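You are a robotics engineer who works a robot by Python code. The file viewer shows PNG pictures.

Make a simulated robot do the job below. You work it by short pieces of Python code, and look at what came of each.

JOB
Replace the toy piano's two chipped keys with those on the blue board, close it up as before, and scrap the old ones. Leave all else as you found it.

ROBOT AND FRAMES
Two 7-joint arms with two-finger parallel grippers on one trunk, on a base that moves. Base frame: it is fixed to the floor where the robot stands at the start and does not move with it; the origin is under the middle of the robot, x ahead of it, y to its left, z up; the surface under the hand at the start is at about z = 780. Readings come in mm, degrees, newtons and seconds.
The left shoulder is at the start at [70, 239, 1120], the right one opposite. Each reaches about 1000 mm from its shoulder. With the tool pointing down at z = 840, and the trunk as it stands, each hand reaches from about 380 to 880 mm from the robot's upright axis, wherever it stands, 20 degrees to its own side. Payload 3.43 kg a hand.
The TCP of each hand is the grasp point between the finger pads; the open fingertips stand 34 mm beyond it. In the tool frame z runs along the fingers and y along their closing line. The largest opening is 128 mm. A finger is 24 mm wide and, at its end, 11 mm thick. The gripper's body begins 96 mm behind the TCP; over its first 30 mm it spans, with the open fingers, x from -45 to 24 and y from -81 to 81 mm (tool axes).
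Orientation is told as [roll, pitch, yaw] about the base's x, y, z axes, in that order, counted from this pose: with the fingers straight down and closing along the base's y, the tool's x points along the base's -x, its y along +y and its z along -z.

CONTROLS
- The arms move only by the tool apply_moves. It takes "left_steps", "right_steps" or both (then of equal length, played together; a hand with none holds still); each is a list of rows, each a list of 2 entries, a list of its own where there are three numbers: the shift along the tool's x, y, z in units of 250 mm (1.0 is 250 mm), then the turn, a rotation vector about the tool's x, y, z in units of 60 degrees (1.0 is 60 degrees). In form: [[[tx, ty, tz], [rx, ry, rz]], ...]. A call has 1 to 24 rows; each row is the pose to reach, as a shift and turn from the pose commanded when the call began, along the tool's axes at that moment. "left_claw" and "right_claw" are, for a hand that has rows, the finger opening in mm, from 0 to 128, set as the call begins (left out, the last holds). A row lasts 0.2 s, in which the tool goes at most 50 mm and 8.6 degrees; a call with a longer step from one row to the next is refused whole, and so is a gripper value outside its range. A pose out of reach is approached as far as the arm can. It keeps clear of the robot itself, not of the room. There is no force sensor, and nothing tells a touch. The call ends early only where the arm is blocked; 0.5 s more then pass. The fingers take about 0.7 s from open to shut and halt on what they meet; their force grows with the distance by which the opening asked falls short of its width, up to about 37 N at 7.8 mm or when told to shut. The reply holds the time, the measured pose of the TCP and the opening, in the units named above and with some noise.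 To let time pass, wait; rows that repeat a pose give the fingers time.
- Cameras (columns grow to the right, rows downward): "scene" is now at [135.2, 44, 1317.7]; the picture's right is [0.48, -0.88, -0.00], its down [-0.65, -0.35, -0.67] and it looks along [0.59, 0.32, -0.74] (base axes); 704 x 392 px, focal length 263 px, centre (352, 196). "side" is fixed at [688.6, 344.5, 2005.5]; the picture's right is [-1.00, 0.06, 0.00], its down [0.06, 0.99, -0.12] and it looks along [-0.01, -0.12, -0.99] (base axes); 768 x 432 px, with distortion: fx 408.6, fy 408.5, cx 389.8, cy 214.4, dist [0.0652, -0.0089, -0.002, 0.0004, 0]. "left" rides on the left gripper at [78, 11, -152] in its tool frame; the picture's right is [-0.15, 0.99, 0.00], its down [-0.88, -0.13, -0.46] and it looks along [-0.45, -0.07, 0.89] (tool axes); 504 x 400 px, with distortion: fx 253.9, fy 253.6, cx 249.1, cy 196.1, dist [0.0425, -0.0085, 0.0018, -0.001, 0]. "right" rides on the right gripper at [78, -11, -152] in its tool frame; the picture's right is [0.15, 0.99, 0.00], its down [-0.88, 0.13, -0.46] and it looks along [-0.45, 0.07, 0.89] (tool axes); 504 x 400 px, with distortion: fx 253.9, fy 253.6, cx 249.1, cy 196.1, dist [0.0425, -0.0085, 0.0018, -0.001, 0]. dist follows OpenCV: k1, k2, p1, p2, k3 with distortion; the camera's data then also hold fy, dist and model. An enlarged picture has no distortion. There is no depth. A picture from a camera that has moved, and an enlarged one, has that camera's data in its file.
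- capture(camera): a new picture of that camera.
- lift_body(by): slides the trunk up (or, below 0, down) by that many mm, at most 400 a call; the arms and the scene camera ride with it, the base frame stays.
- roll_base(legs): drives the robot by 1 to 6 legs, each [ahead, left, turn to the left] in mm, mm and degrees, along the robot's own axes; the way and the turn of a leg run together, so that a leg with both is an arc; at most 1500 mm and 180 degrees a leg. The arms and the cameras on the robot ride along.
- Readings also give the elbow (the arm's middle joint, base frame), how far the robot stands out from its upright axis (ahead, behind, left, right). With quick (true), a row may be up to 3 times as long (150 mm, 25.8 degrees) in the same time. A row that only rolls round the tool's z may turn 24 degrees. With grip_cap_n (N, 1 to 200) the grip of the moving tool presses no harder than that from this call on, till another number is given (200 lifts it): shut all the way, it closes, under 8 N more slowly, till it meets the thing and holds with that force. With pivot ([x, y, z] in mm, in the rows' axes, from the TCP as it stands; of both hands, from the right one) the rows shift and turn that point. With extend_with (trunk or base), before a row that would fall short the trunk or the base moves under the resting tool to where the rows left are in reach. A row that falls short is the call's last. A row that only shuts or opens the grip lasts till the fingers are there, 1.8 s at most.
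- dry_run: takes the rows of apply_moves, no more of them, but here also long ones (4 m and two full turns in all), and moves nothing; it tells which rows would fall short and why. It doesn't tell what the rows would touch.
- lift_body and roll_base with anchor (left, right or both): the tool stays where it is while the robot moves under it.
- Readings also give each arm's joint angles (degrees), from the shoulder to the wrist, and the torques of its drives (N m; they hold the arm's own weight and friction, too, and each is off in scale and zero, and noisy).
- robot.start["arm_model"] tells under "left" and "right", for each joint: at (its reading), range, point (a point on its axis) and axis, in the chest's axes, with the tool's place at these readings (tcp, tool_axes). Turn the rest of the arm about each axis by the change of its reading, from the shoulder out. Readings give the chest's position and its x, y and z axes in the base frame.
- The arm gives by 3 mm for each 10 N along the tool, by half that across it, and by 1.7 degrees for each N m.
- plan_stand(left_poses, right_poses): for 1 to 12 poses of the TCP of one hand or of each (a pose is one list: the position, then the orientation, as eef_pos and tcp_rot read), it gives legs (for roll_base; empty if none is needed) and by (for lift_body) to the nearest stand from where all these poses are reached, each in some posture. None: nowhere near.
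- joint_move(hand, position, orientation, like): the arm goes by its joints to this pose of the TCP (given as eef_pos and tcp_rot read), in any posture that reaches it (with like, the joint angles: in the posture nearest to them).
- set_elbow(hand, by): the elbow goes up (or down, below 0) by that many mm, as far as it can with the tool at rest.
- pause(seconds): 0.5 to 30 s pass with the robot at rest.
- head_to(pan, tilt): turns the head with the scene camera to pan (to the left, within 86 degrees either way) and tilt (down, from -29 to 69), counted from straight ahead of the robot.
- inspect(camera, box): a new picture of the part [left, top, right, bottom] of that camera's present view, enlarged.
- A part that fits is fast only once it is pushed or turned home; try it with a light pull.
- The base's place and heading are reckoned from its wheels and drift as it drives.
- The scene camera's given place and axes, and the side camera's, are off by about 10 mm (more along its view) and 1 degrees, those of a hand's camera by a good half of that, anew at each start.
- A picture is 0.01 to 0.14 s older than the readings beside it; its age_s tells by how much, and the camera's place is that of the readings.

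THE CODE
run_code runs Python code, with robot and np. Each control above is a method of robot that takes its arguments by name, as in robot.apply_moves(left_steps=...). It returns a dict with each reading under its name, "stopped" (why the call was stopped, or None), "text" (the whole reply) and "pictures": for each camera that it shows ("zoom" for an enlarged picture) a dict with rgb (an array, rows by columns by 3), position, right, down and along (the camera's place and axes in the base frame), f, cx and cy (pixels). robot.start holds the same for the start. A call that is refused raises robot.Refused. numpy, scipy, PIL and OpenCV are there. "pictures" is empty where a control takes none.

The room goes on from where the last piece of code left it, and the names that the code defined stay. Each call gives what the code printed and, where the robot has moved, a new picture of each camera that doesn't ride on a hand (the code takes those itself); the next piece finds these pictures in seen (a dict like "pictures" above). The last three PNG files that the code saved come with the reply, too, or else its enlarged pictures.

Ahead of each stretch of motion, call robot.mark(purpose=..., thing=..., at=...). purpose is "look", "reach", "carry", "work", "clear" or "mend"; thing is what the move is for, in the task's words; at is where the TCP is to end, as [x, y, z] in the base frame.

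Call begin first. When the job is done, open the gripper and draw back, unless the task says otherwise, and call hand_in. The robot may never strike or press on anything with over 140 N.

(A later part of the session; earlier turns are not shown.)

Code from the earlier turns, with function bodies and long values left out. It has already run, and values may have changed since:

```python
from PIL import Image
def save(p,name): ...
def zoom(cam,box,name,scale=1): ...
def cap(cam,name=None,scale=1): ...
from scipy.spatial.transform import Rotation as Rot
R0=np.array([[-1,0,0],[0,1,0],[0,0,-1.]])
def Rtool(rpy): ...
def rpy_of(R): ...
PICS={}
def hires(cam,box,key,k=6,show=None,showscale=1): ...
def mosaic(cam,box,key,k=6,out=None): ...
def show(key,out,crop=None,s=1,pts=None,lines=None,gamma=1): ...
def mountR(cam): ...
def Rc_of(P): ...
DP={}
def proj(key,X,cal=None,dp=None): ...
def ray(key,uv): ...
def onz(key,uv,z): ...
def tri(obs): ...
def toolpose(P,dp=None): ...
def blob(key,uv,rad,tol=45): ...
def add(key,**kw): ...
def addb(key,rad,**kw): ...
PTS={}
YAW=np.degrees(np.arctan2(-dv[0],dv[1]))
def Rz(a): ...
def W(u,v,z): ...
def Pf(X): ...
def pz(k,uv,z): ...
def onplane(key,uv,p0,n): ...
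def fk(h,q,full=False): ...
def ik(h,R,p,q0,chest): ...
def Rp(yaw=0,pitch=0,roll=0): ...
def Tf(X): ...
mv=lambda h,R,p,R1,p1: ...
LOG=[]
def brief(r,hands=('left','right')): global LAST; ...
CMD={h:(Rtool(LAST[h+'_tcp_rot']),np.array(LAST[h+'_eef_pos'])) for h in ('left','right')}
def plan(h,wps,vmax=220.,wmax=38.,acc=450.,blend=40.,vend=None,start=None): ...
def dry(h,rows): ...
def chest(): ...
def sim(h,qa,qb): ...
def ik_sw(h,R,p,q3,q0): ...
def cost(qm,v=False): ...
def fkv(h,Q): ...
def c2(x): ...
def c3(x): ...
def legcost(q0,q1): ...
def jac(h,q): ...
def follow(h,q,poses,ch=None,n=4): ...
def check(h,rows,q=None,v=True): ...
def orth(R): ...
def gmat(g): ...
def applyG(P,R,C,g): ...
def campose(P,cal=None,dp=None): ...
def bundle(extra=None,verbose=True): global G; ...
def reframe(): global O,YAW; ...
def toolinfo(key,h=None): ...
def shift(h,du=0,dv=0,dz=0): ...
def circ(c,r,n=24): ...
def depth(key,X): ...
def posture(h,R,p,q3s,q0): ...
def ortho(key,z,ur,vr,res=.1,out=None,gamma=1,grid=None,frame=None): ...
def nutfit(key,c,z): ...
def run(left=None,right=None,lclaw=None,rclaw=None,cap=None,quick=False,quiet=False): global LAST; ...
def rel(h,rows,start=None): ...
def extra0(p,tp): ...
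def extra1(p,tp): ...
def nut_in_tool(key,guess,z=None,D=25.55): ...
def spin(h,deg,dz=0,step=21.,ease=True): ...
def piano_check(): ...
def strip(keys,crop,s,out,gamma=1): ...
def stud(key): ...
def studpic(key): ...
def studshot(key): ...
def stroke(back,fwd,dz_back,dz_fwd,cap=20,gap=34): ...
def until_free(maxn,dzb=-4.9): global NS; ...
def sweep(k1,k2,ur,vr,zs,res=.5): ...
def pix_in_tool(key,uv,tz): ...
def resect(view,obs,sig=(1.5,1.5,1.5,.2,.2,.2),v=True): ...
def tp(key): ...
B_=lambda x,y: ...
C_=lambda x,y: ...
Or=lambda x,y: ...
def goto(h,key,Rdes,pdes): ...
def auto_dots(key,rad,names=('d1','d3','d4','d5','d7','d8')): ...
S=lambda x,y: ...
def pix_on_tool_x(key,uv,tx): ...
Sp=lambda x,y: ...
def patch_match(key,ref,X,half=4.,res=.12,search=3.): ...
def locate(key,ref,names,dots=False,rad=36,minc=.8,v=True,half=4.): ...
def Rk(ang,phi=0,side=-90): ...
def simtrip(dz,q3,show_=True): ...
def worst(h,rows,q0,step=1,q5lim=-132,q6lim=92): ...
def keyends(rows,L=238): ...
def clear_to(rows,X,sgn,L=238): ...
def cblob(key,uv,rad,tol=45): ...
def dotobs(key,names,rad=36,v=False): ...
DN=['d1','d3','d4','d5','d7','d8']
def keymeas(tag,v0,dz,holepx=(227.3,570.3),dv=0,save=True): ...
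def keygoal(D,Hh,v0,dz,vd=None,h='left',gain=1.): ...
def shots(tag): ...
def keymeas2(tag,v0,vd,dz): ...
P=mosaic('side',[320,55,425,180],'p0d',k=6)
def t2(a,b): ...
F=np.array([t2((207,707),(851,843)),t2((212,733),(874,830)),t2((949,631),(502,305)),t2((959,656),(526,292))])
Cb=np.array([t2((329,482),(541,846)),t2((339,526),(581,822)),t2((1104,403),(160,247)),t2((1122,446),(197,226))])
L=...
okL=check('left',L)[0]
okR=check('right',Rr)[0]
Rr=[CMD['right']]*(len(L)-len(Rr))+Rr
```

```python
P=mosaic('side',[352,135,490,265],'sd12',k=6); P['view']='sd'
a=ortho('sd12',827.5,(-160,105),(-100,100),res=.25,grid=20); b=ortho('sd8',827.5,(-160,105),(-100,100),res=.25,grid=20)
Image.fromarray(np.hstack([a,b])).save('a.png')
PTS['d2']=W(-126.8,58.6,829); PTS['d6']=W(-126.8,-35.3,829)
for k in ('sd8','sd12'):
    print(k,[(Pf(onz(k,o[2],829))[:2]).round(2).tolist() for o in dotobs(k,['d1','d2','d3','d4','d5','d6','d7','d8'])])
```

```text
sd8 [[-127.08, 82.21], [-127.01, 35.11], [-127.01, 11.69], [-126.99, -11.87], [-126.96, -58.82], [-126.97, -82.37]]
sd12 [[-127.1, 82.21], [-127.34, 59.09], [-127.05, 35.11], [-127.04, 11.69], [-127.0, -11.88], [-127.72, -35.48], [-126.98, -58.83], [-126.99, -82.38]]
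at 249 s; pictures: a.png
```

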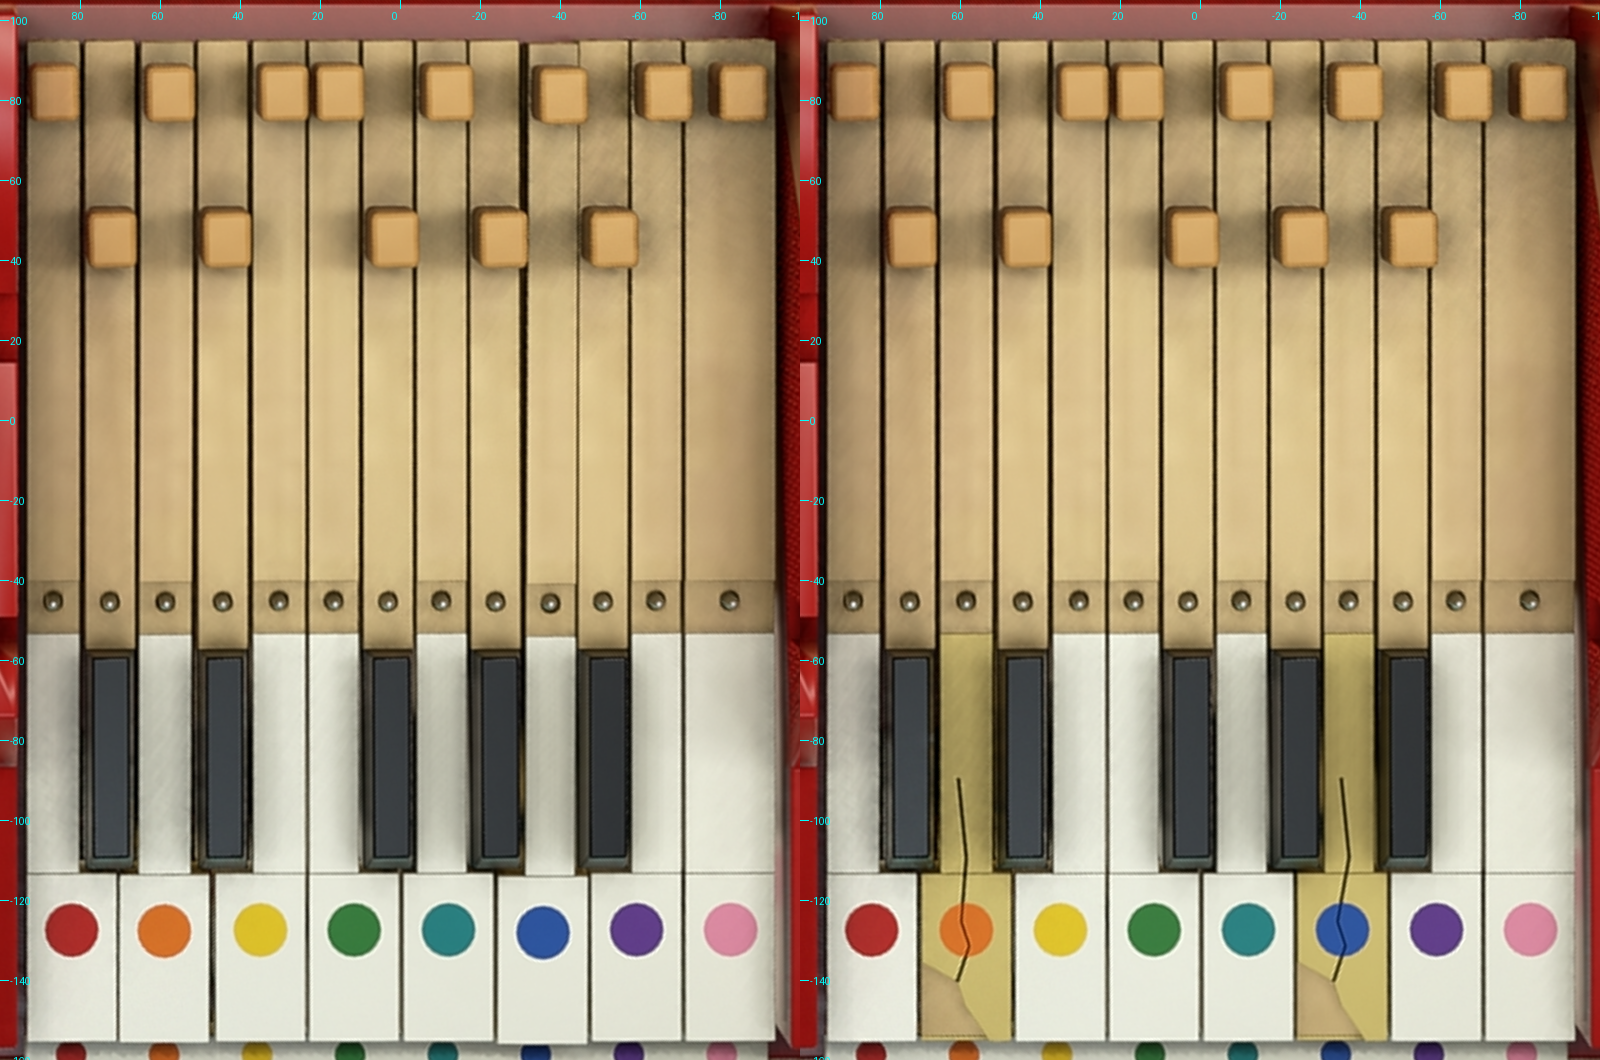

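```python
print('f0 end',pix_in_tool('f0',(765,82),15).round(2),'mid',pix_in_tool('f0',(697,500),15).round(2),pix_in_tool('f0',(653,765),15).round(2))
print('fall2 end',pix_in_tool('fall2',(776,71),16.3).round(2))
show('fall0','a.png'); show('fall1','b.png')
```

```text
f0 end [99.06 -2.02 15.  ] mid [13.12 -1.2  15.  ] [-69.47  -0.67  15.  ]
fall2 end [101.3  -0.2  16.3]
at 249 s; pictures: a.png, b.png
```

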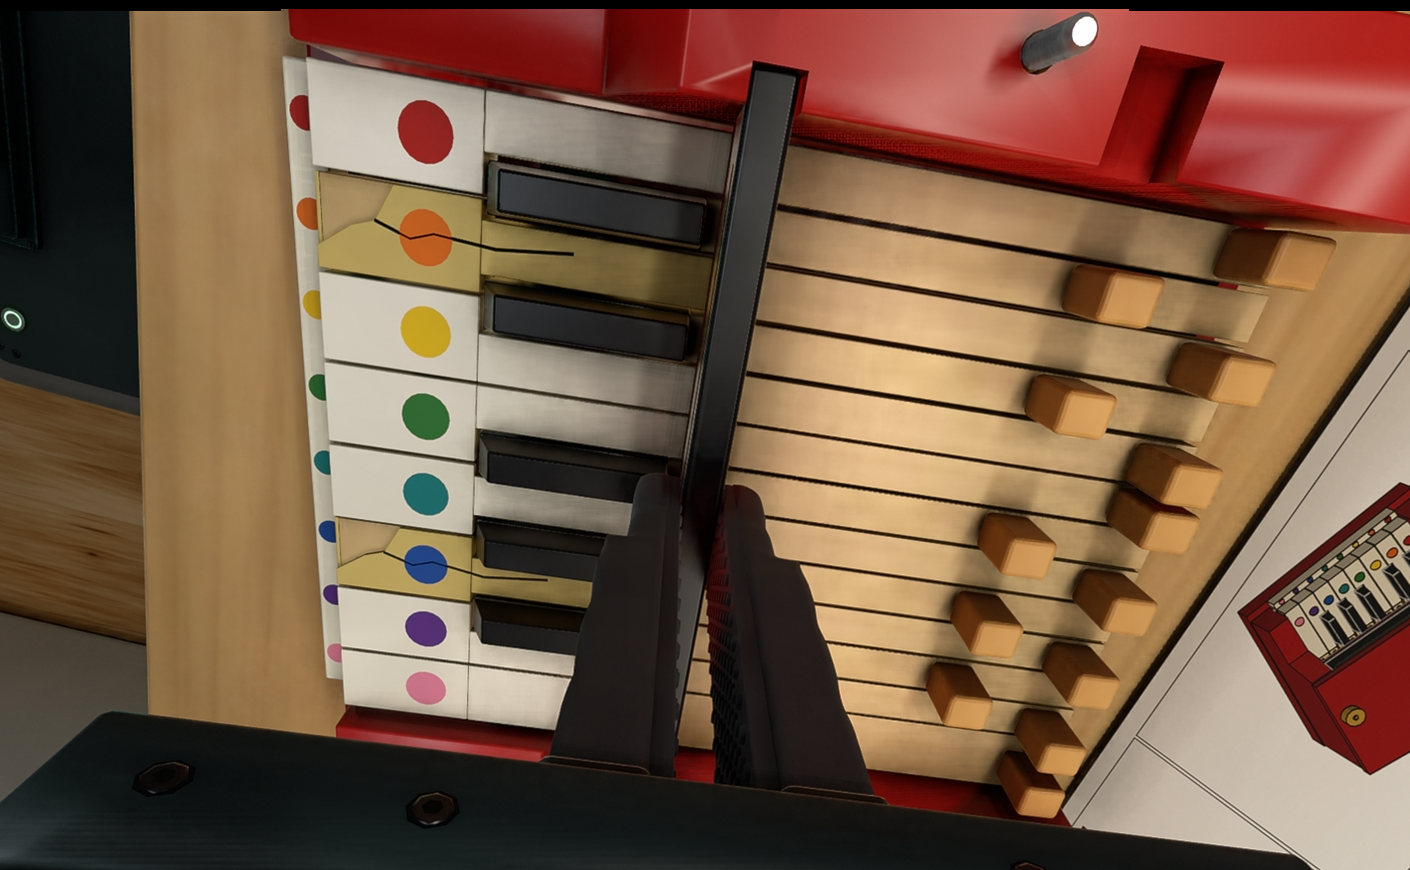

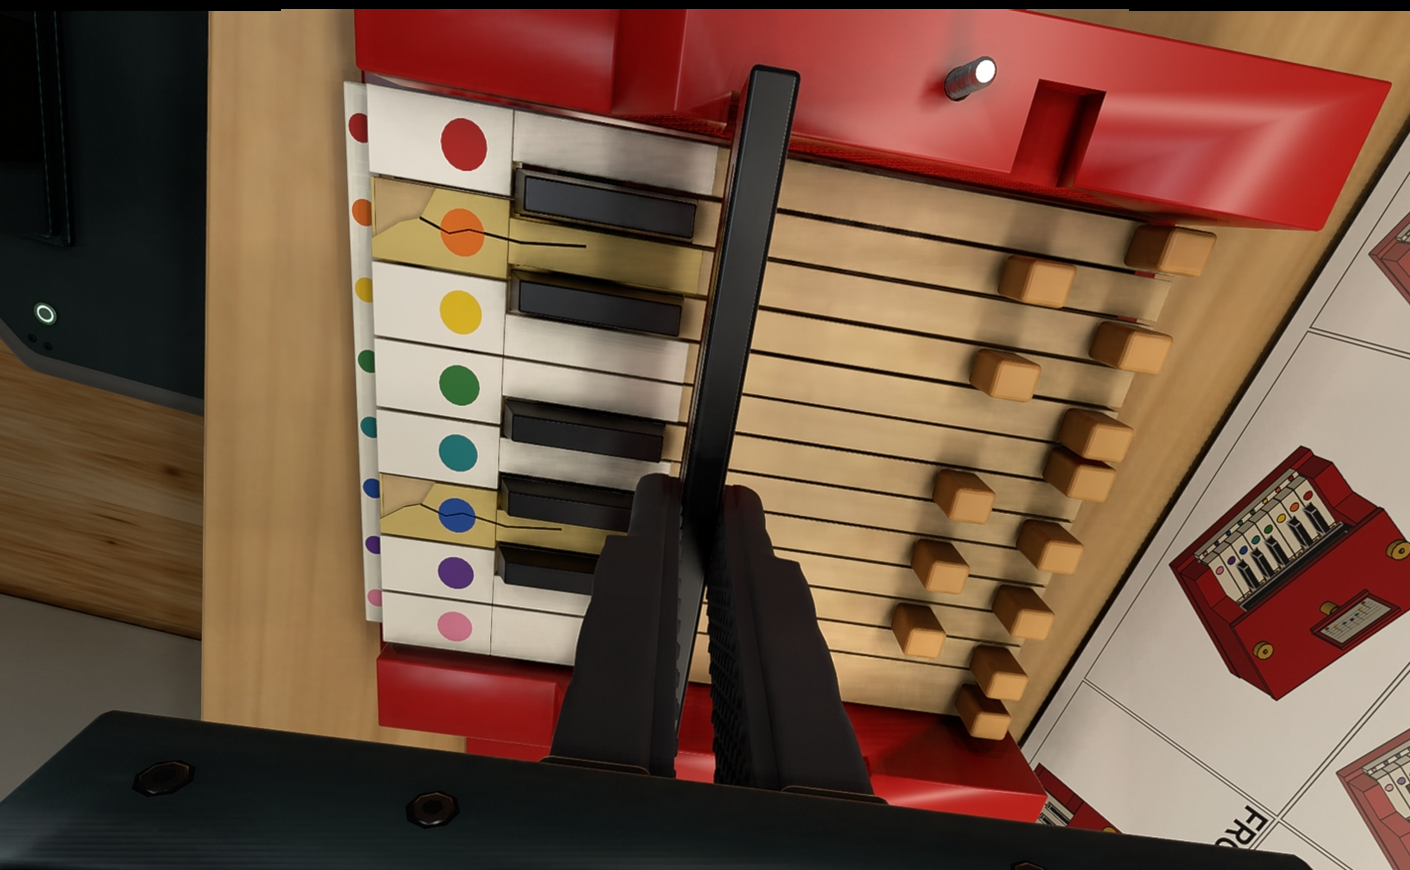

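```python
r=run(right=[CMD['right']],rclaw=0,cap=25)
assert 6<r['right_finger_gap']<10
robot.mark(purpose='carry',thing='fallboard into its slots',at=W(-48,2,884).round().tolist())
rows=plan('right',[(Rp(-90.1),W(-93,-259.5,950),25),(Rp(-90.1),W(-46.9,0.6,950),14),(Rp(-90.1),W(-46.9,0.6,921),0,50)])
ok,Q,E=check('right',rows); dry('right',rows); assert ok
r=run(right=rows)
def shotsR(tag):
    mosaic('right',[20,0,490,290],tag,k=3); mosaic('scene',[300,170,405,282],tag+'s',k=6); P=mosaic('side',[370,135,490,260],tag+'d',k=6); P['view']='sd'
shotsR('f1'); show('f1','a.png'); show('f1s','b.png',s=1.7); show('f1d','c.png',s=1.4)
```

```text
t 249.4 stopped None base [66.0, -36.5, 20.5] chest [73.7, -34.6, 1396.1] out [820.0, 299.0, 549.0, 582.0]
  right uvz [ -94.  -257.2  837.8] rpy [ -0.2   0.1 -90. ] gap 9.1 q [  67.   42. -108.   98. -115.   61.  -32.] elbow(bench) [-208. -518. 1252.]
   read-cmd [1.5 2.3 1.3] [0.1  0.2  0.14] tq [23.93, 3.67, 7.88, 2.25, 0.13, -0.07, 0.08]
right 14 rows; end q [  72.   13. -103.   91. -109.   74.  -15.] margins [ 94.  36.  39.  36.  50.  39. 139.] elbow b -539.0 -321.0 zmin 1255.0 end elbow [-115. -321. 1258.]
right 14 every row is in reach
t 253.4 stopped None base [66.0, -36.5, 20.5] chest [73.6, -33.6, 1395.1] out [820.0, 299.0, 551.0, 375.0]
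  right uvz [-48.1   1.7 921.6] rpy [  0.    0.  -90.1] gap 0.0 q [  73.   13. -103.   93. -109.   74.  -14.] elbow(bench) [-117. -321. 1262.]
   read-cmd [-1.2  1.1  0.6] [-0.   -0.    0.04] tq [27.16, -0.53, 9.21, 2.46, 0.01, -0.12, 0.07]
at 253 s; pictures: scene, side, a.png, b.png, c.png
```

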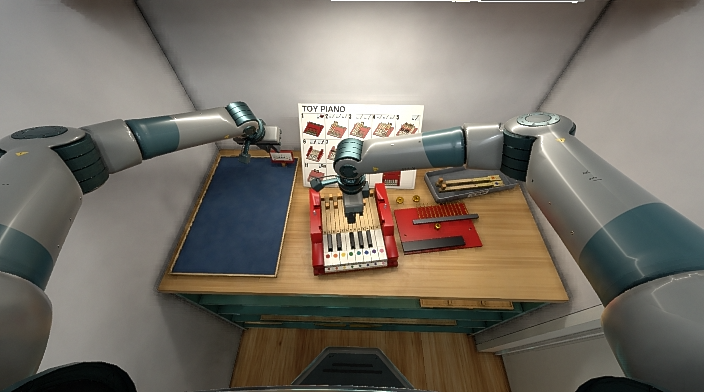

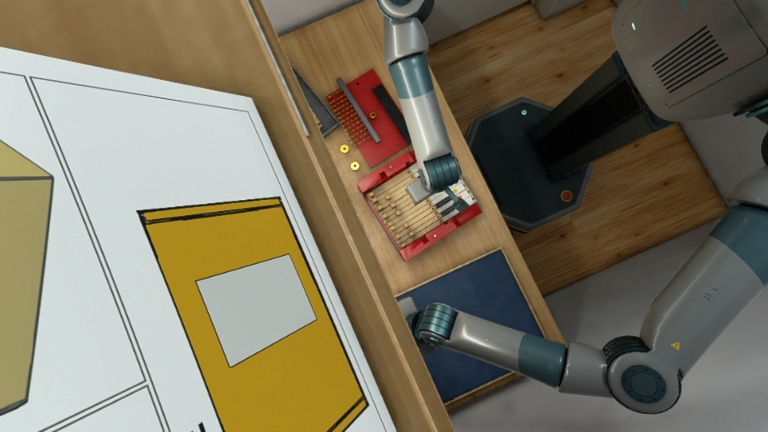

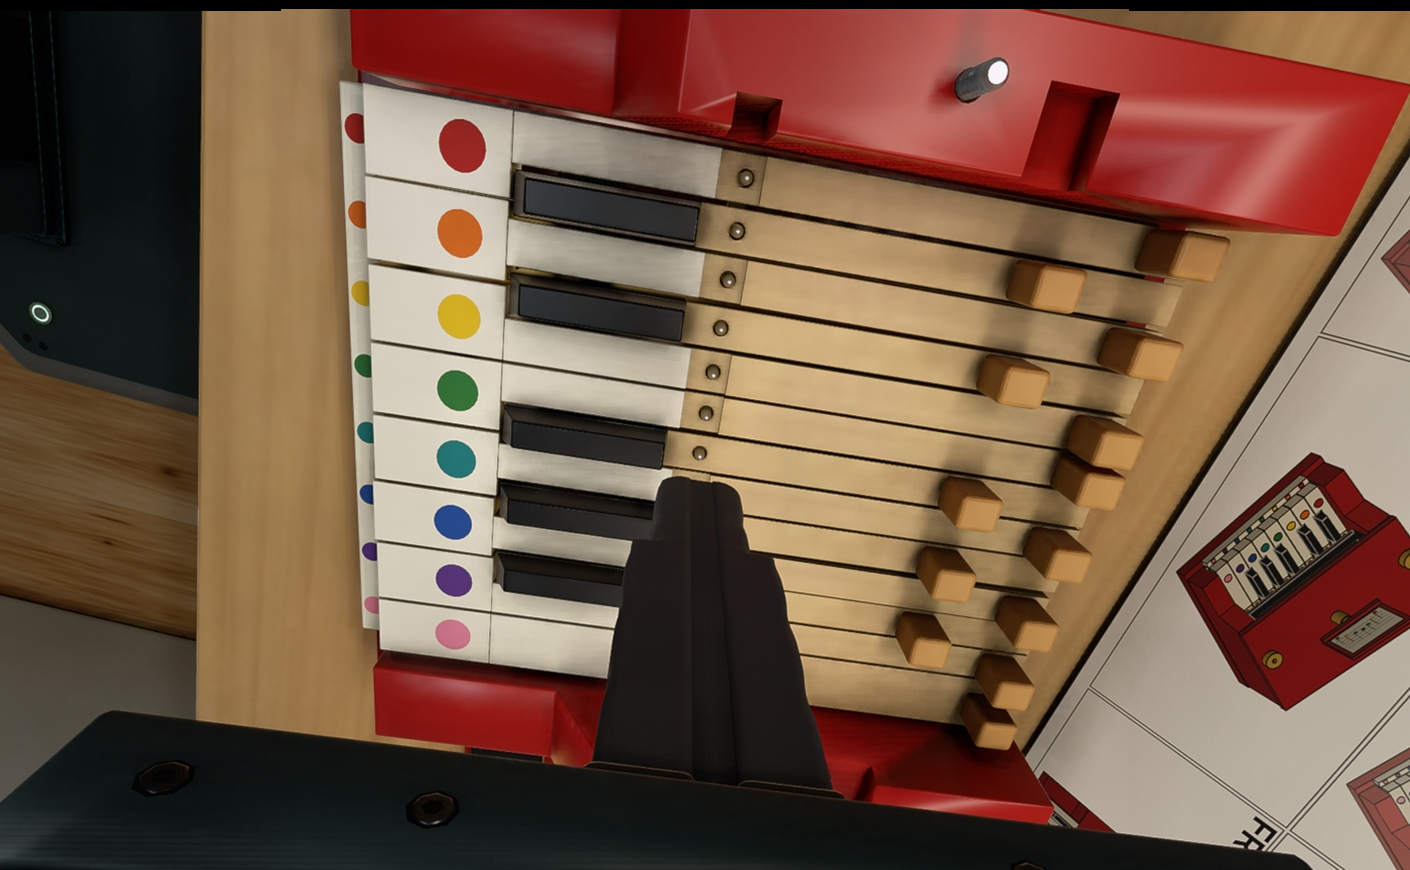

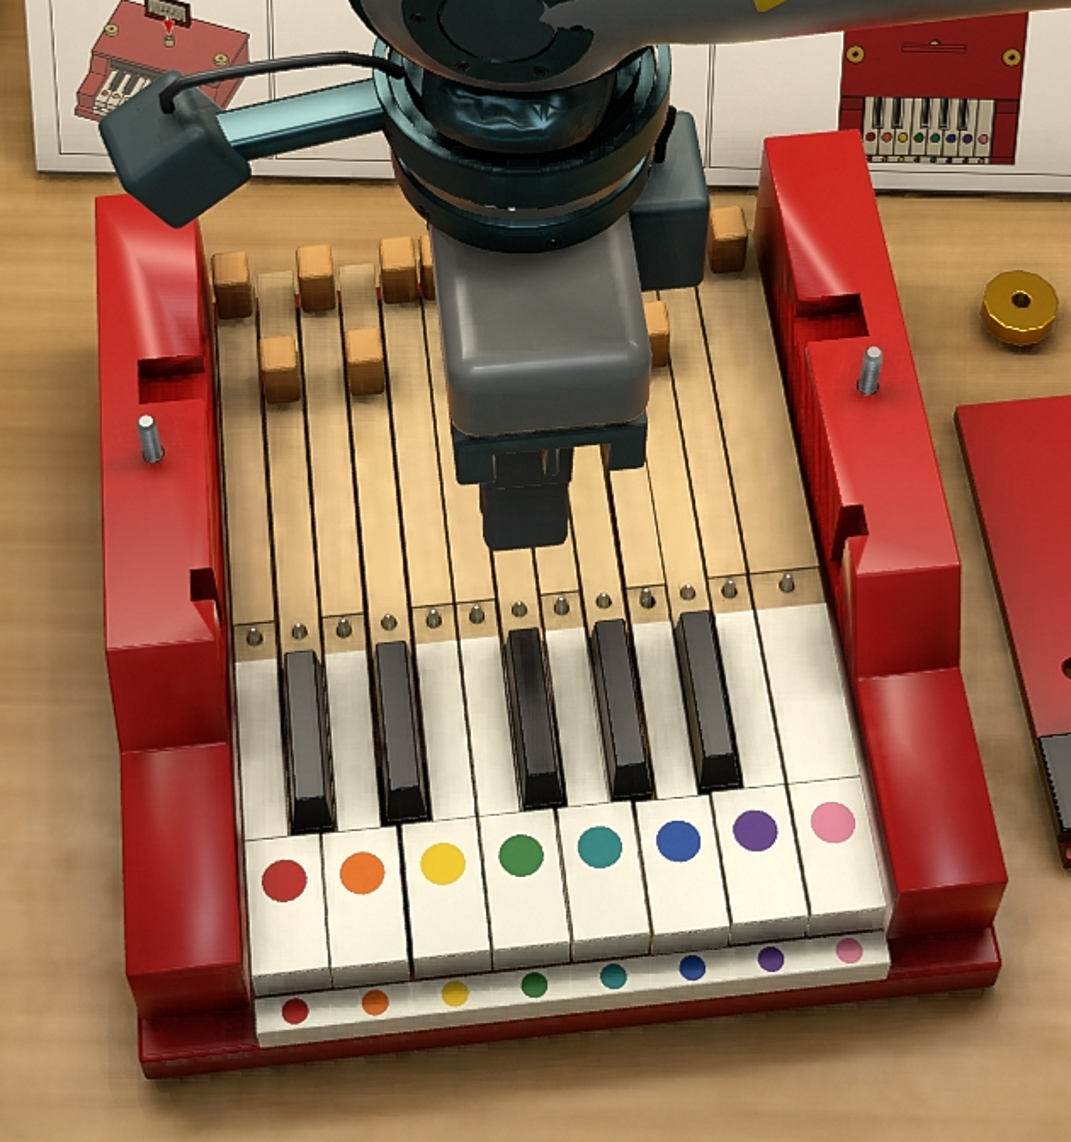

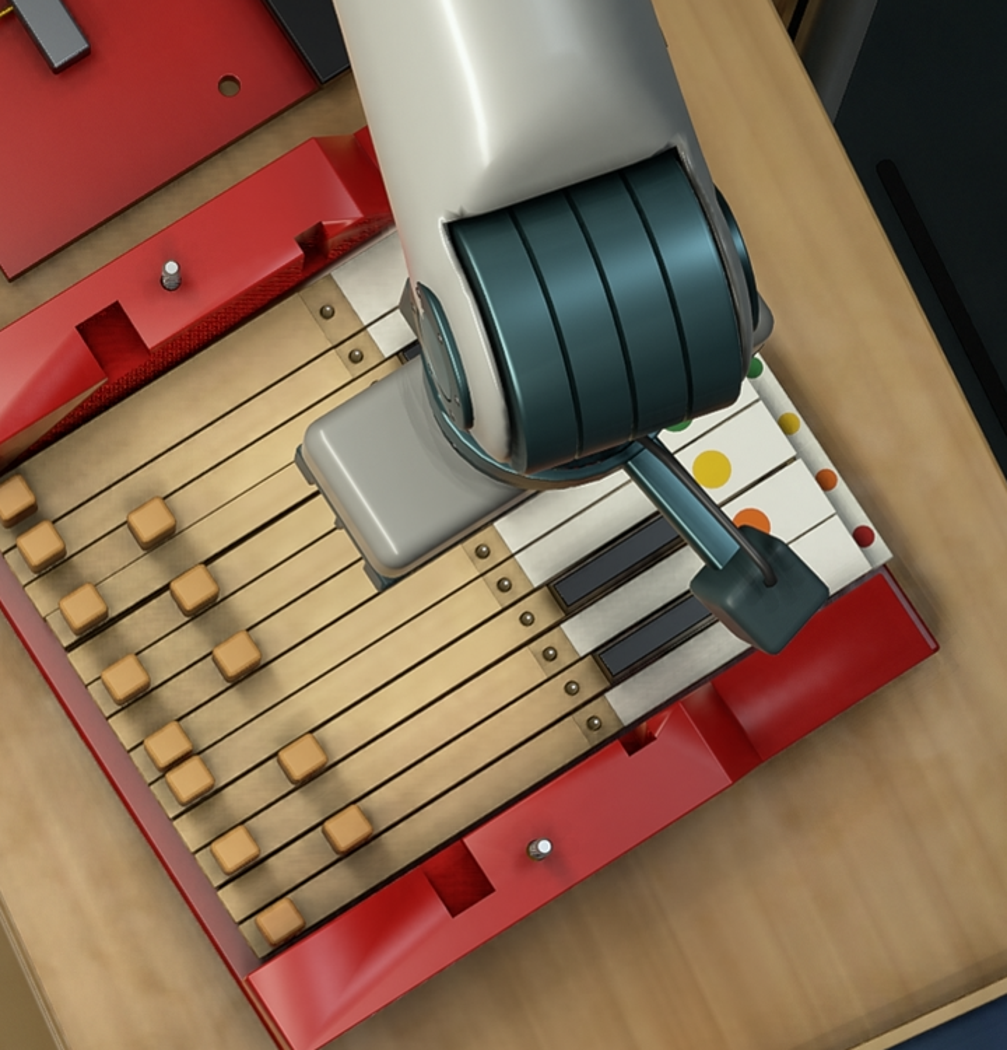

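```python
for l in LOG:
    if 't' in l and (130<l['t']<185 or l['t']>247): print(l['t'],l['right_finger_gap'],Pf(l['right_eef_pos']).round(1),l['right_joint torques'])
print(LOG[-2]['text'])
mosaic('scene',[385,180,500,268],'p1s',k=6)
P=mosaic('side',[320,55,430,180],'p1d',k=6); P['view']='sd'
show('p1s','a.png',s=2); show('p1d','b.png',s=1.6,gamma=.8)
```

```text
130.5 24.7 [ -1.2 111.5 923.7] [28.05, -1.37, 8.95, -0.02, -0.01, -0.1, 0.04]
134.3 24.7 [  77.3 -251.7  819.6] [29.87, 1.72, 7.46, -0.3, 0.0, -0.1, 0.07]
135.1 36.6 [  76.  -251.9  818.2] [29.61, 1.15, 7.83, -0.49, 0.14, 0.07, 0.07]
138.0 36.6 [ 13.9  -1.7 941.1] [28.85, -0.03, 8.95, -0.01, 0.06, -0.05, 0.1]
139.4 29.6 [ 16.3   1.7 910.3] [28.7, -0.7, 9.05, 0.05, 0.15, 0.05, 0.09]
140.4 17.7 [ 13.8  -0.4 910.8] [29.65, -1.86, 10.32, 0.8, 0.36, -0.43, 0.1]
142.4 17.7 [ 14.7   0.9 941.9] [30.5, -0.65, 9.92, -0.4, 0.1, -0.04, 0.06]
146.2 17.7 [ -50.  -290.7  822.4] [25.61, 1.43, 8.57, 1.59, -0.17, -0.04, 0.3]
147.3 25.6 [ -50.1 -291.1  822.2] [24.89, 1.14, 8.15, 1.27, 0.06, -0.01, 0.12]
151.8 25.6 [ 26.    0.2 915.9] [29.63, 0.3, 9.48, 0.8, 0.18, 0.01, 0.06]
152.7 21.6 [ 26.9  -0.8 897. ] [28.85, -0.83, 9.12, 0.23, -0.05, -0.1, 0.07]
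153.3 15.3 [ 26.9  -0.7 896.8] [28.98, -0.46, 8.81, 0.01, -0.05, 0.05, 0.07]
154.7 15.4 [ 28.4  -0.9 913.8] [31.4, 0.18, 10.58, 0.37, 0.09, 0.06, 0.06]
158.9 15.4 [ -21.  -329.9  829.8] [23.19, 1.27, 7.37, 0.61, 0.17, -0.42, 0.2]
159.4 21.7 [ -21.  -328.9  827.6] [23.43, 3.09, 7.21, 1.22, 0.22, 0.12, 0.16]
162.9 21.6 [-51.1   1.4 912. ] [27.27, 0.3, 9.25, 0.98, 0.01, -0.12, 0.03]
163.9 16.7 [-47.3  -1.4 884.9] [27.13, -0.39, 8.99, 1.54, -0.01, -0.15, 0.1]
164.7 9.0 [-46.9  -0.3 883.1] [27.15, 0.14, 8.95, 1.18, 0.17, 0.12, 0.03]
166.4 9.0 [-47.4   1.1 926. ] [28.16, 0.55, 9.58, 1.49, 0.11, 0.02, 0.14]
169.8 9.0 [ -97.8 -259.3  837.3] [21.26, 0.7, 7.51, 1.34, 0.02, -0.47, 0.05]
170.9 20.9 [ -97.1 -257.5  834.9] [23.15, 1.24, 8.49, 2.53, 0.02, 0.06, 0.14]
174.8 20.9 [ 84.5  58.1 890.9] [31.2, -0.88, 7.67, 0.18, 0.08, 0.01, 0.1]
176.2 20.9 [ 83.3  56.  864.1] [30.08, -1.96, 7.84, 0.07, 0.02, -0.12, 0.08]
176.7 12.9 [ 83.6  56.  864. ] [29.91, -1.88, 7.29, 0.66, 0.0, -0.12, 0.1]
177.9 12.9 [ 82.2  57.2 872.3] [30.73, -1.24, 7.76, -0.07, 0.18, 0.08, 0.05]
179.5 12.9 [ 83.1  57.8 909.1] [31.08, -1.23, 8.48, -0.09, 0.18, 0.06, 0.11]
184.5 12.9 [ 132.  -354.7  839. ] [32.0, 2.8, 5.6, -0.65, -0.07, 0.05, 0.12]
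248.5 20.7 [ -93.9 -257.2  837.8] [23.07, 4.21, 7.54, 3.08, -0.05, -0.15, 0.15]
249.4 9.1 [ -94.  -257.2  837.8] [23.93, 3.67, 7.88, 2.25, 0.13, -0.07, 0.08]
253.4 0.0 [-48.1   1.7 921.6] [27.16, -0.53, 9.21, 2.46, 0.01, -0.12, 0.07]
t: 249.4
left_eef_pos: [708.6, 512.4, 946.6]
left_tcp_rot: [-0.1, -29.9, 20.2]
left_finger_gap: 22.1
left_joint angles: [70.3, 37.3, -94.3, 75.1, -126.7, 49.3, -126.8]
left_joint torques: [26.2, 3.77, 5.96, 1.64, -0.58, -0.39, 0.08]
left_elbow: [286.4, 547.4, 1272.6]
right_eef_pos: [652.2, -86.7, 837.8]
right_tcp_rot: [-0.2, 0.1, -61.8]
right_finger_gap: 9.1
right_joint angles: [66.6, 41.5, -107.9, 97.7, -114.9, 60.6, -32.1]
right_joint torques: [23.93, 3.67, 7.88, 2.25, 0.13, -0.07, 0.08]
right_elbow: [598.2, -373.5, 1251.6]
right joints allow a turn about the tool's z of: [250.0, -150.0]
trunk travel left (down, up): [-876.0, 64.0]
robot x, y, heading: [66.0, -36.5, 20.5]
stands out: [820.0, 299.0, 549.0, 582.0]
chest position: [73.7, -34.6, 1396.1]
chest axes: [[0.9374, 0.3483, -0.0045], [-0.3483, 0.9374, 0.0], [0.0042, 0.0016, 1.0]]
head pan, tilt: [0.1, 54.9]
at 253 s; pictures: a.png, b.png
```

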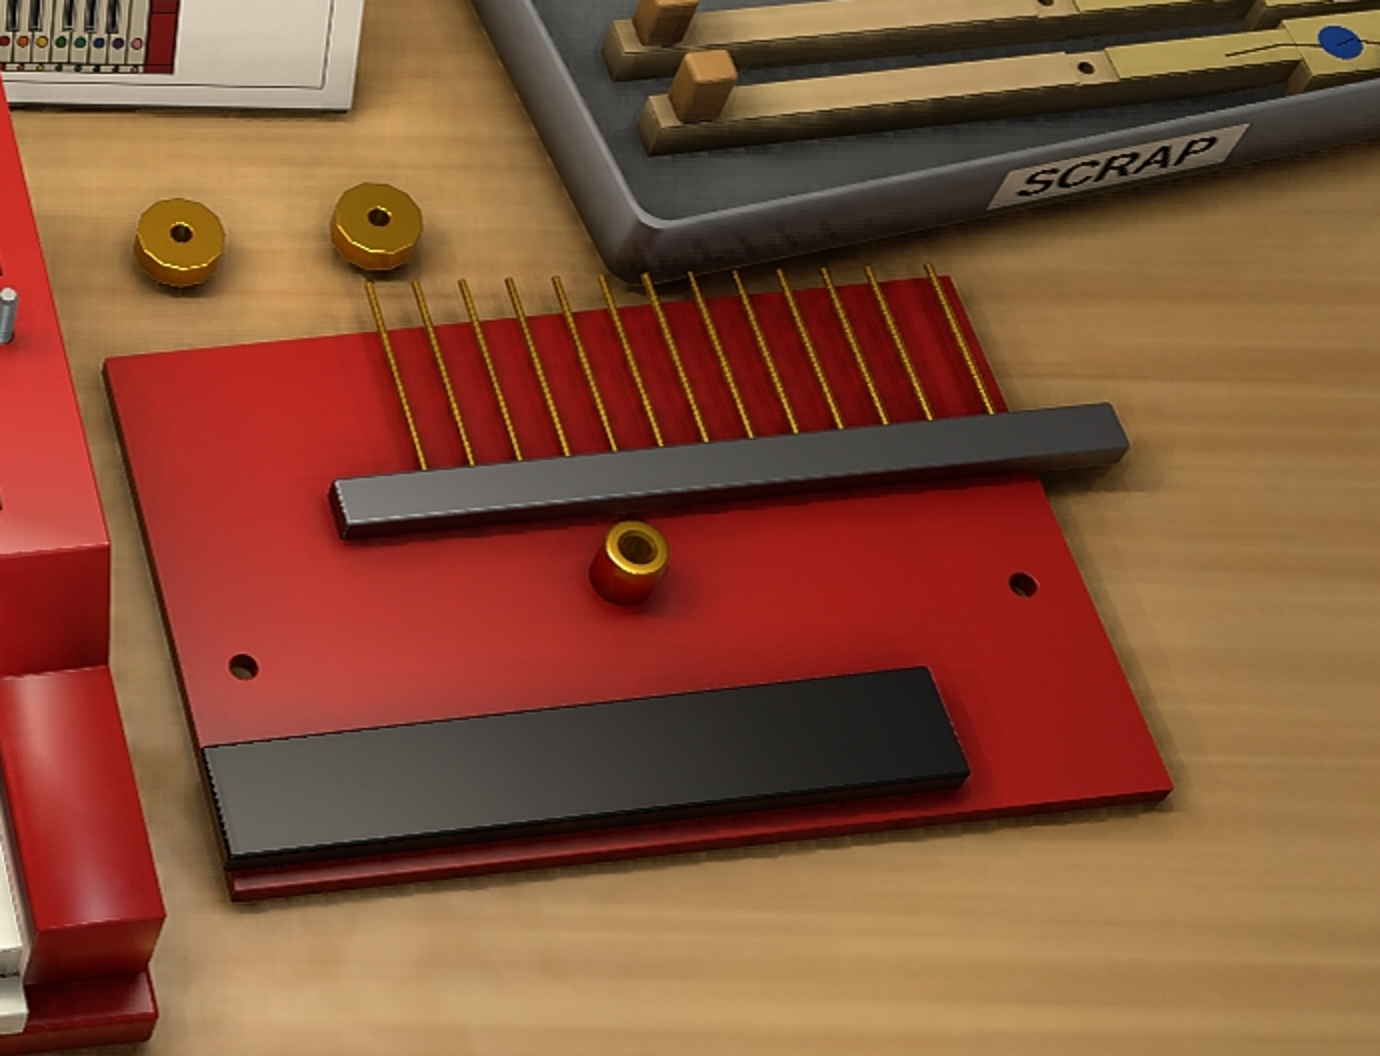

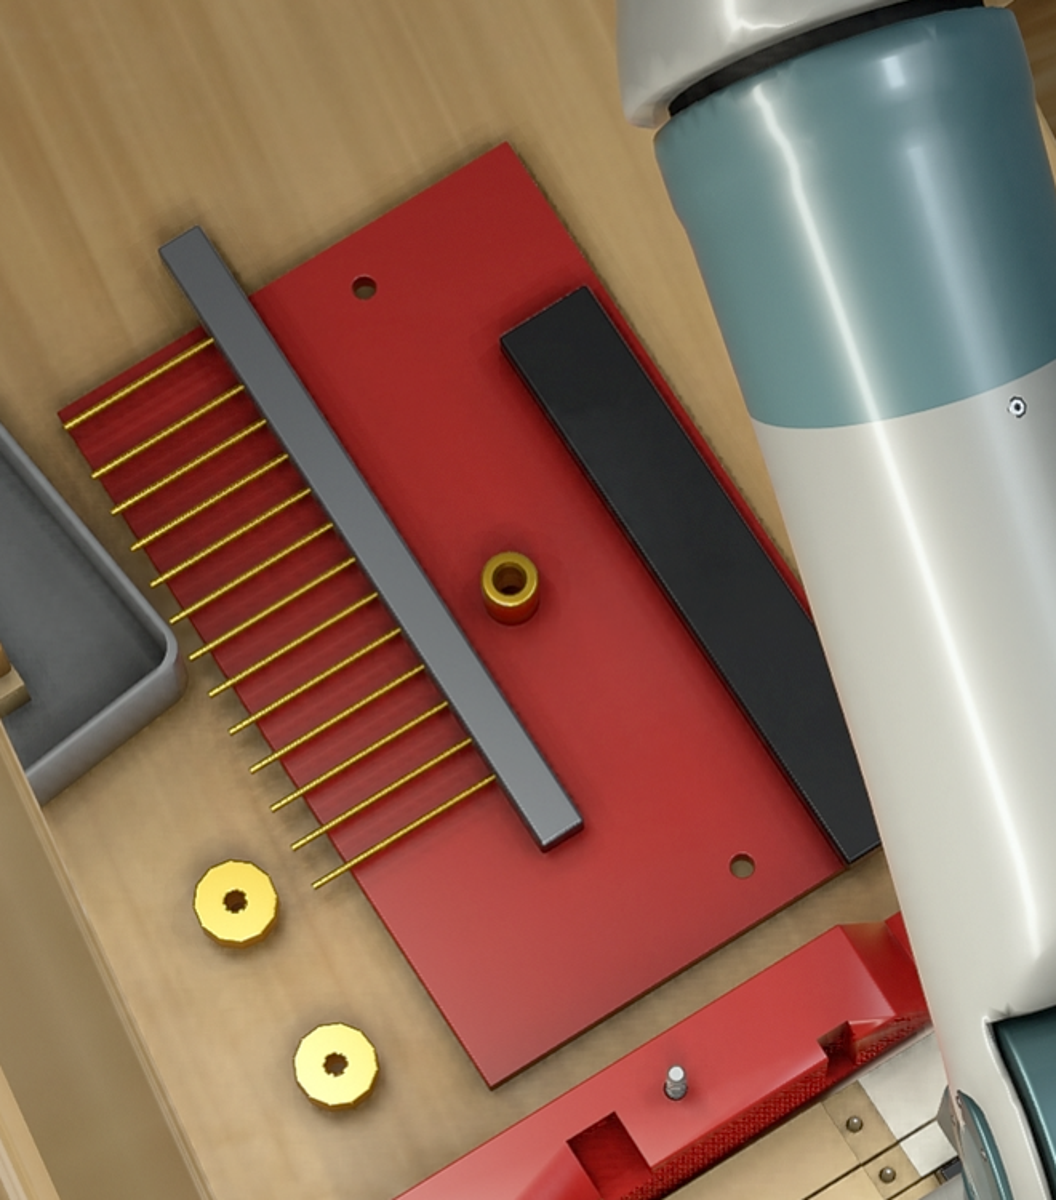

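```python
DP['f1s']=np.zeros(6); os_=dotobs('f1s',DN)
for n in ('studL','studR','ckR'):
    q,c=patch_match('f1s','o4s',PTS[n],half=5.)
    if c>.85: os_.append(('f1s',PTS[n],q))
resect('f1s',os_); DP['p1s']=DP['f1s'].copy()
f_=lambda q,s:((q[0]+.5)/s-.5,(q[1]+.5)/s-.5)
def t3(a,b): return Pf(tri([('p1s',f_(a,2)),('p1d',f_(b,1.6))]))
print(t3((203,747),(850,862)).round(1),t3((927,667),(500,339)).round(1),t3((970,772),(583,286)).round(1))
FL=np.array([Pf(onz('p1s',f_(q,2),799)) for q in [(203,747),(927,667),(970,772),(229,856)]]); print(FL.round(1),FL.mean(0).round(1))
print([Pf(onz('p1d',f_(q,1.6),799)).round(1) for q in [(850,862),(500,339),(583,286)]])
# presenting pose: tool z -> +v, tool x -> +u
RH=Rz(YAW)@np.array([[1,0,0],[0,0,1],[0,-1,0.]]); print(np.linalg.det(RH), (Rz(-YAW)@Rp(-90)).round(2).tolist(), (Rz(-YAW)@RH).round(2).tolist())
Rc,pc=chest()
g=W(-108,-230,823.5)
r1=plan('right',[(Rp(-90),W(-60,-120,925),40),(Rp(-90),W(-108,-230,915),30),(Rp(-90),g)])
ok,Q,E=check('right',r1)
for pres in [W(-10,-50,990),W(-10,-100,990),W(-30,-60,1000)]:
    r2=plan('right',[(Rp(-90),W(-108,-235,915),30),(RH,pres)],start=(Rp(-90),g))
    o=follow('right',Q[-1],r2); Q2=np.array([x[0] for x in o]); E2=np.array([x[1] for x in o]); print(len(r2),Q2[::4].round(),Q2[-1].round(),'elbow b',E2[:,1].min().round(),E2[-1].round())
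```

```text
resect f1s [ 0.08  0.06  0.53 -0.01  0.02 -0.01] res [[0.3, 0.0], [-0.0, -0.0], [0.0, -0.0], [-0.1, -0.1], [-0.1, -0.1], [-0.2, -0.1], [0.1, 0.1], [0.0, 0.0], [-0.0, 0.1]]
[ -93.1 -157.5  799.9] [ -91.2 -360.6  798.4] [-122.8 -361.2  798.3]
[[ -92.7 -157.9  799. ]
 [ -91.5 -360.7  799. ]
 [-123.1 -361.1  799. ]
 [-124.4 -157.7  799. ]] [-107.9 -259.3  799. ]
[array([ -93.3, -157.5,  799. ]), array([ -91., -360.,  799.]), array([-122.6, -360.7,  799. ])]
1.0000000000000002 [[-0.0, 1.0, 0.0], [1.0, 0.0, 0.0], [0.0, 0.0, -1.0]] [[1.0, 0.0, 0.0], [0.0, 0.0, 1.0], [0.0, -1.0, 0.0]]
right 10 rows; end q [  66.   39. -109.   98. -117.   60.  -28.] margins [ 96.  37.  38.  37.  47.  41. 144.] elbow b -520.0 -329.0 zmin 1240.0 end elbow [-199. -501. 1240.]
20 [[  66.   39. -109.   99. -117.   61.  -27.]
 [  73.   42. -103.  101.  -96.   66.  -30.]
 [  67.   39.  -94.   84.  -69.   69.  -36.]
 [  60.   35.  -86.   71.  -48.   72.  -35.]
 [  52.   31.  -78.   64.  -30.   70.  -29.]] [ 46.  30. -74.  65. -21.  64. -25.] elbow b -524.0 [-233. -444. 1132.]
20 [[  66.   39. -109.   99. -117.   61.  -27.]
 [  73.   43. -103.  101.  -96.   66.  -31.]
 [  68.   40.  -95.   83.  -68.   69.  -38.]
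 [  61.   36.  -87.   69.  -46.   74.  -38.]
 [  52.   34.  -79.   61.  -28.   74.  -31.]] [ 47.  33. -75.  62. -18.  69. -26.] elbow b -526.0 [-236. -463. 1144.]
20 [[  66.   39. -109.   99. -117.   61.  -27.]
 [  73.   42. -103.  101.  -97.   66.  -30.]
 [  68.   40.  -95.   86.  -69.   68.  -36.]
 [  60.   37.  -87.   74.  -47.   71.  -34.]
 [  51.   35.  -79.   70.  -29.   67.  -28.]] [ 45.  34. -75.  72. -20.  61. -24.] elbow b -525.0 [-245. -469. 1139.]
at 253 s; pictures: none, as the robot has not moved
```

```python
robot.mark(purpose='mend',thing='fallboard that slipped and lies flat on the lid',at=W(-108,-231,826).round().tolist())
Ry=Rp(-89.75)
rows=plan('right',[(Ry,W(-70,-100,935),40),(Ry,W(-107,-233,920),35),(Ry,W(-107,-233,855),5,150),(Ry,W(-107,-233,824.2),0,60)])
ok,Q,E=check('right',rows); dry('right',rows); assert ok
print(np.array([Pf(p) for R,p in rows]).round())
r=run(right=rows,rclaw=44,cap=200)
mosaic('right',[20,0,490,290],'g0',k=3,out='a.png'); Rt,pt=tp('g0')
mosaic('right',[200,115,320,215],'g0z',k=6); show('g0z','b.png',s=1.5,gamma=.7)
```

```text
right 12 rows; end q [  66.   39. -110.   98. -117.   60.  -28.] margins [ 96.  37.  37.  36.  47.  41. 144.] elbow b -522.0 -329.0 zmin 1241.0 end elbow [-199. -502. 1241.]
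right 12 every row is in reach
[[ -49.   -8.  922.]
 [ -55.  -34.  926.]
 [ -64.  -74.  931.]
 [ -75. -116.  932.]
 [ -86. -158.  928.]
 [ -98. -200.  924.]
 [-106. -229.  907.]
 [-107. -233.  879.]
 [-107. -233.  856.]
 [-107. -233.  844.]
 [-107. -233.  832.]
 [-107. -233.  824.]]
t 256.2 stopped None base [66.0, -36.5, 20.5] chest [73.4, -35.2, 1394.1] out [820.0, 299.0, 550.0, 568.0]
  right uvz [-106.5 -231.9  823.5] rpy [  0.    0.1 -89.5] gap 44.2 q [  66.   39. -109.   99. -118.   60.  -28.] elbow(bench) [-205. -503. 1238.]
   read-cmd [ 0.5  1.1 -0.7] [0.1  0.   0.29] tq [22.9, 4.22, 7.56, 2.88, -0.01, -0.16, 0.16]
tool [-107.49 -232.17  824.81] [ -0.04  -0.16 -89.42] cmd [-107.  -233.   824.2]
at 256 s; pictures: scene, side, a.png, b.png
```

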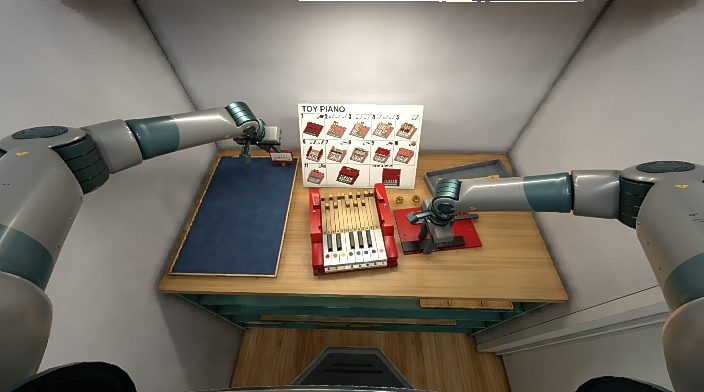

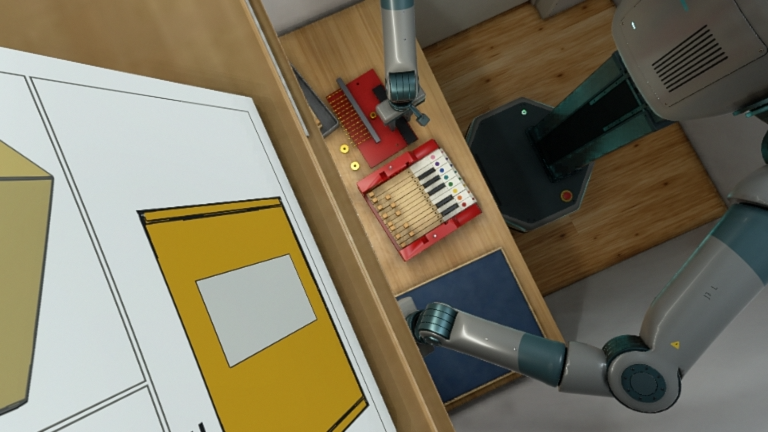

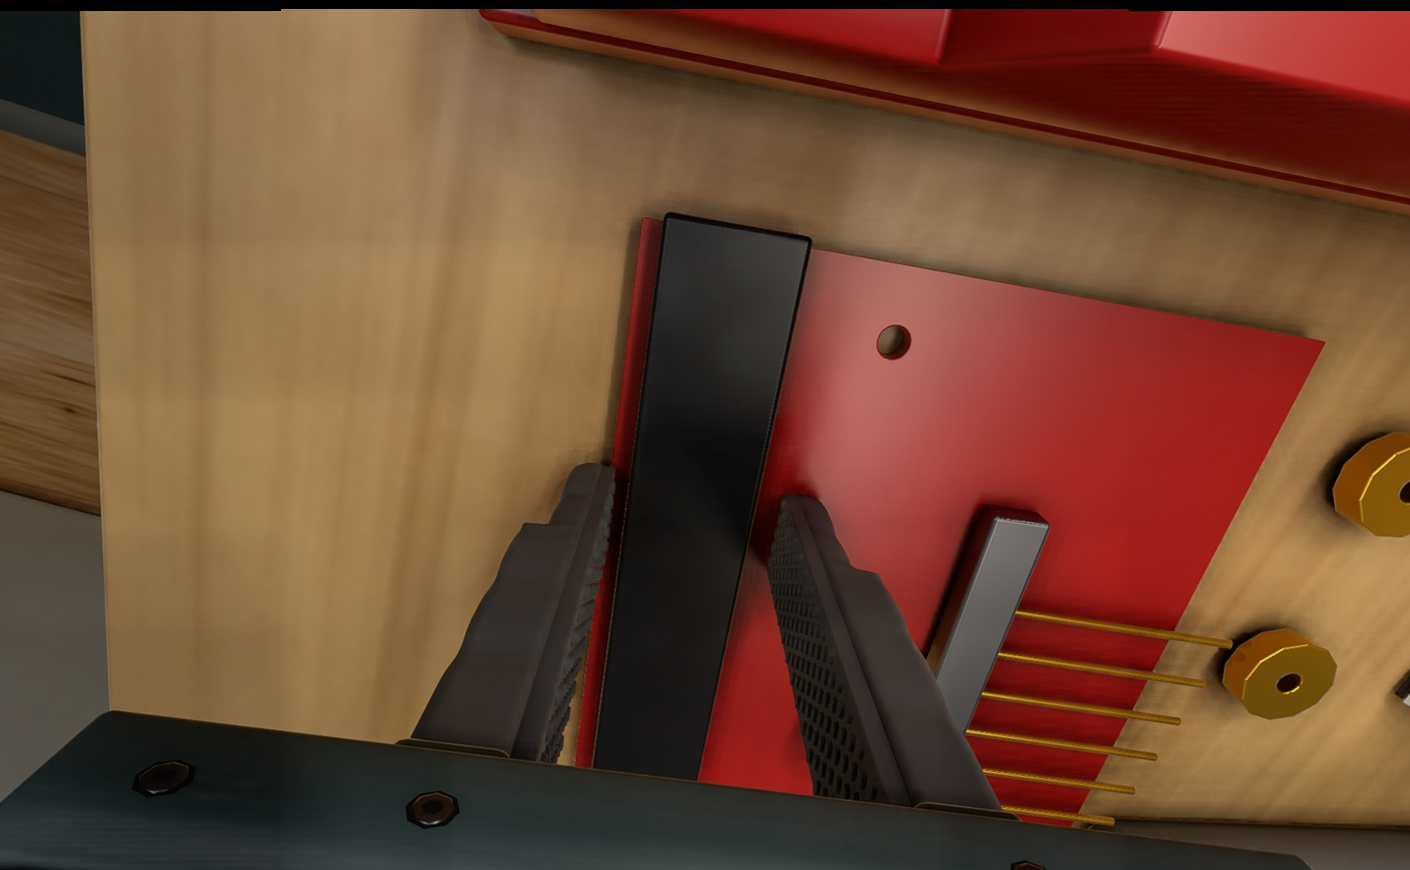

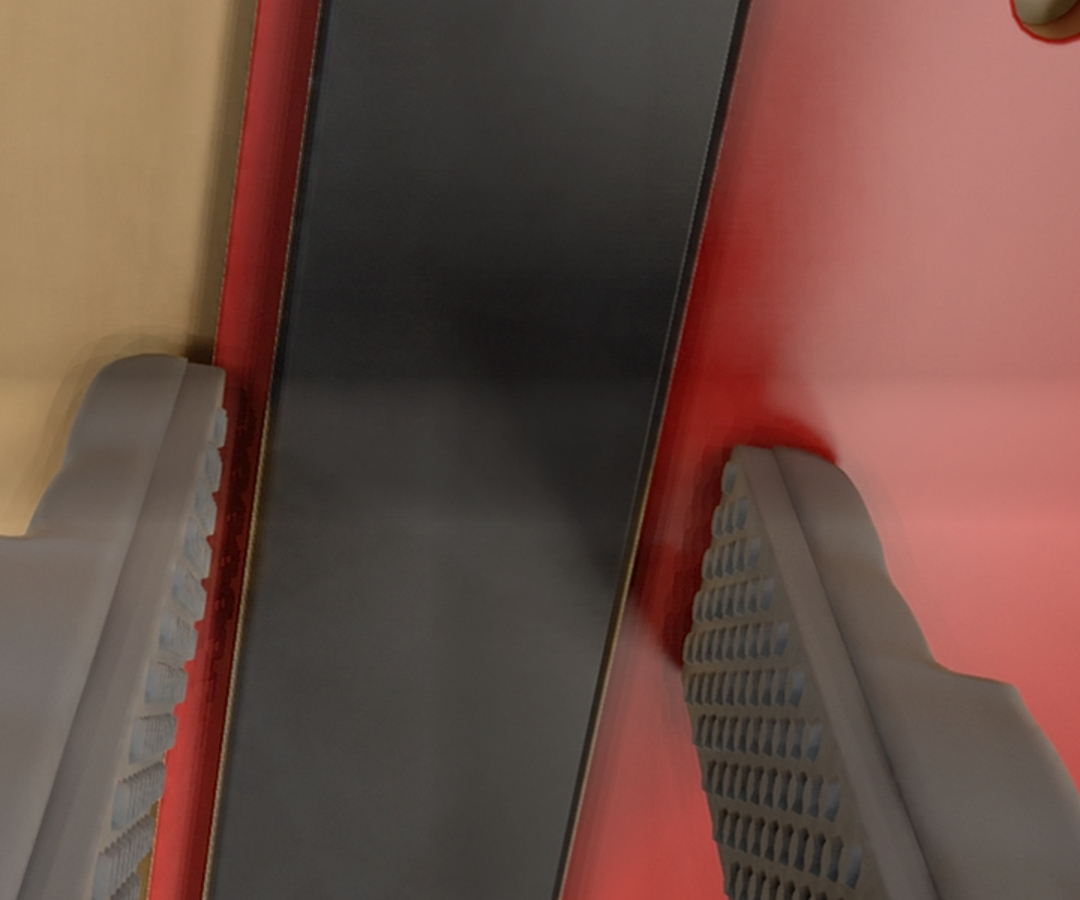

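```python
r=run(right=[CMD['right']]*2,rclaw=0,cap=200)
mosaic('right',[20,0,490,290],'g1',k=3)
assert 28<r['right_finger_gap']<34
r=run(right=plan('right',[(CMD['right'][0],shift('right',0,0,25))],vmax=40))
mosaic('right',[20,0,490,290],'g2',k=3,out='a.png'); Rt,pt=tp('g2')
mosaic('scene',[385,180,500,268],'g2s',k=6); show('g2s','b.png',s=1.6)
```

```text
t 257.4 stopped None base [66.0, -36.5, 20.5] chest [73.4, -35.3, 1394.1] out [820.0, 299.0, 550.0, 568.0]
  right uvz [-106.6 -231.8  823.5] rpy [ -0.1   0.1 -89.5] gap 32.3 q [  66.   39. -109.   99. -117.   60.  -28.] elbow(bench) [-205. -503. 1238.]
   read-cmd [ 0.4  1.2 -0.7] [0.1  0.1  0.29] tq [23.32, 3.2, 7.79, 3.05, 0.02, -0.01, 0.15]
t 258.6 stopped None base [66.0, -36.5, 20.5] chest [73.3, -35.3, 1394.4] out [820.0, 299.0, 550.0, 574.0]
  right uvz [-107.1 -231.8  849.2] rpy [ -0.1   0.1 -89.5] gap 32.3 q [  68.   40. -110.  102. -116.   62.  -27.] elbow(bench) [-197. -510. 1257.]
   read-cmd [-0.1  1.2  0. ] [0.1  0.1  0.29] tq [24.25, 3.97, 8.22, 2.9, 0.13, 0.04, 0.05]
tool [-106.62 -231.99  850.19] [ -0.04  -0.15 -89.6 ] cmd [-107.  -233.   849.2]
at 259 s; pictures: scene, side, a.png, b.png
```

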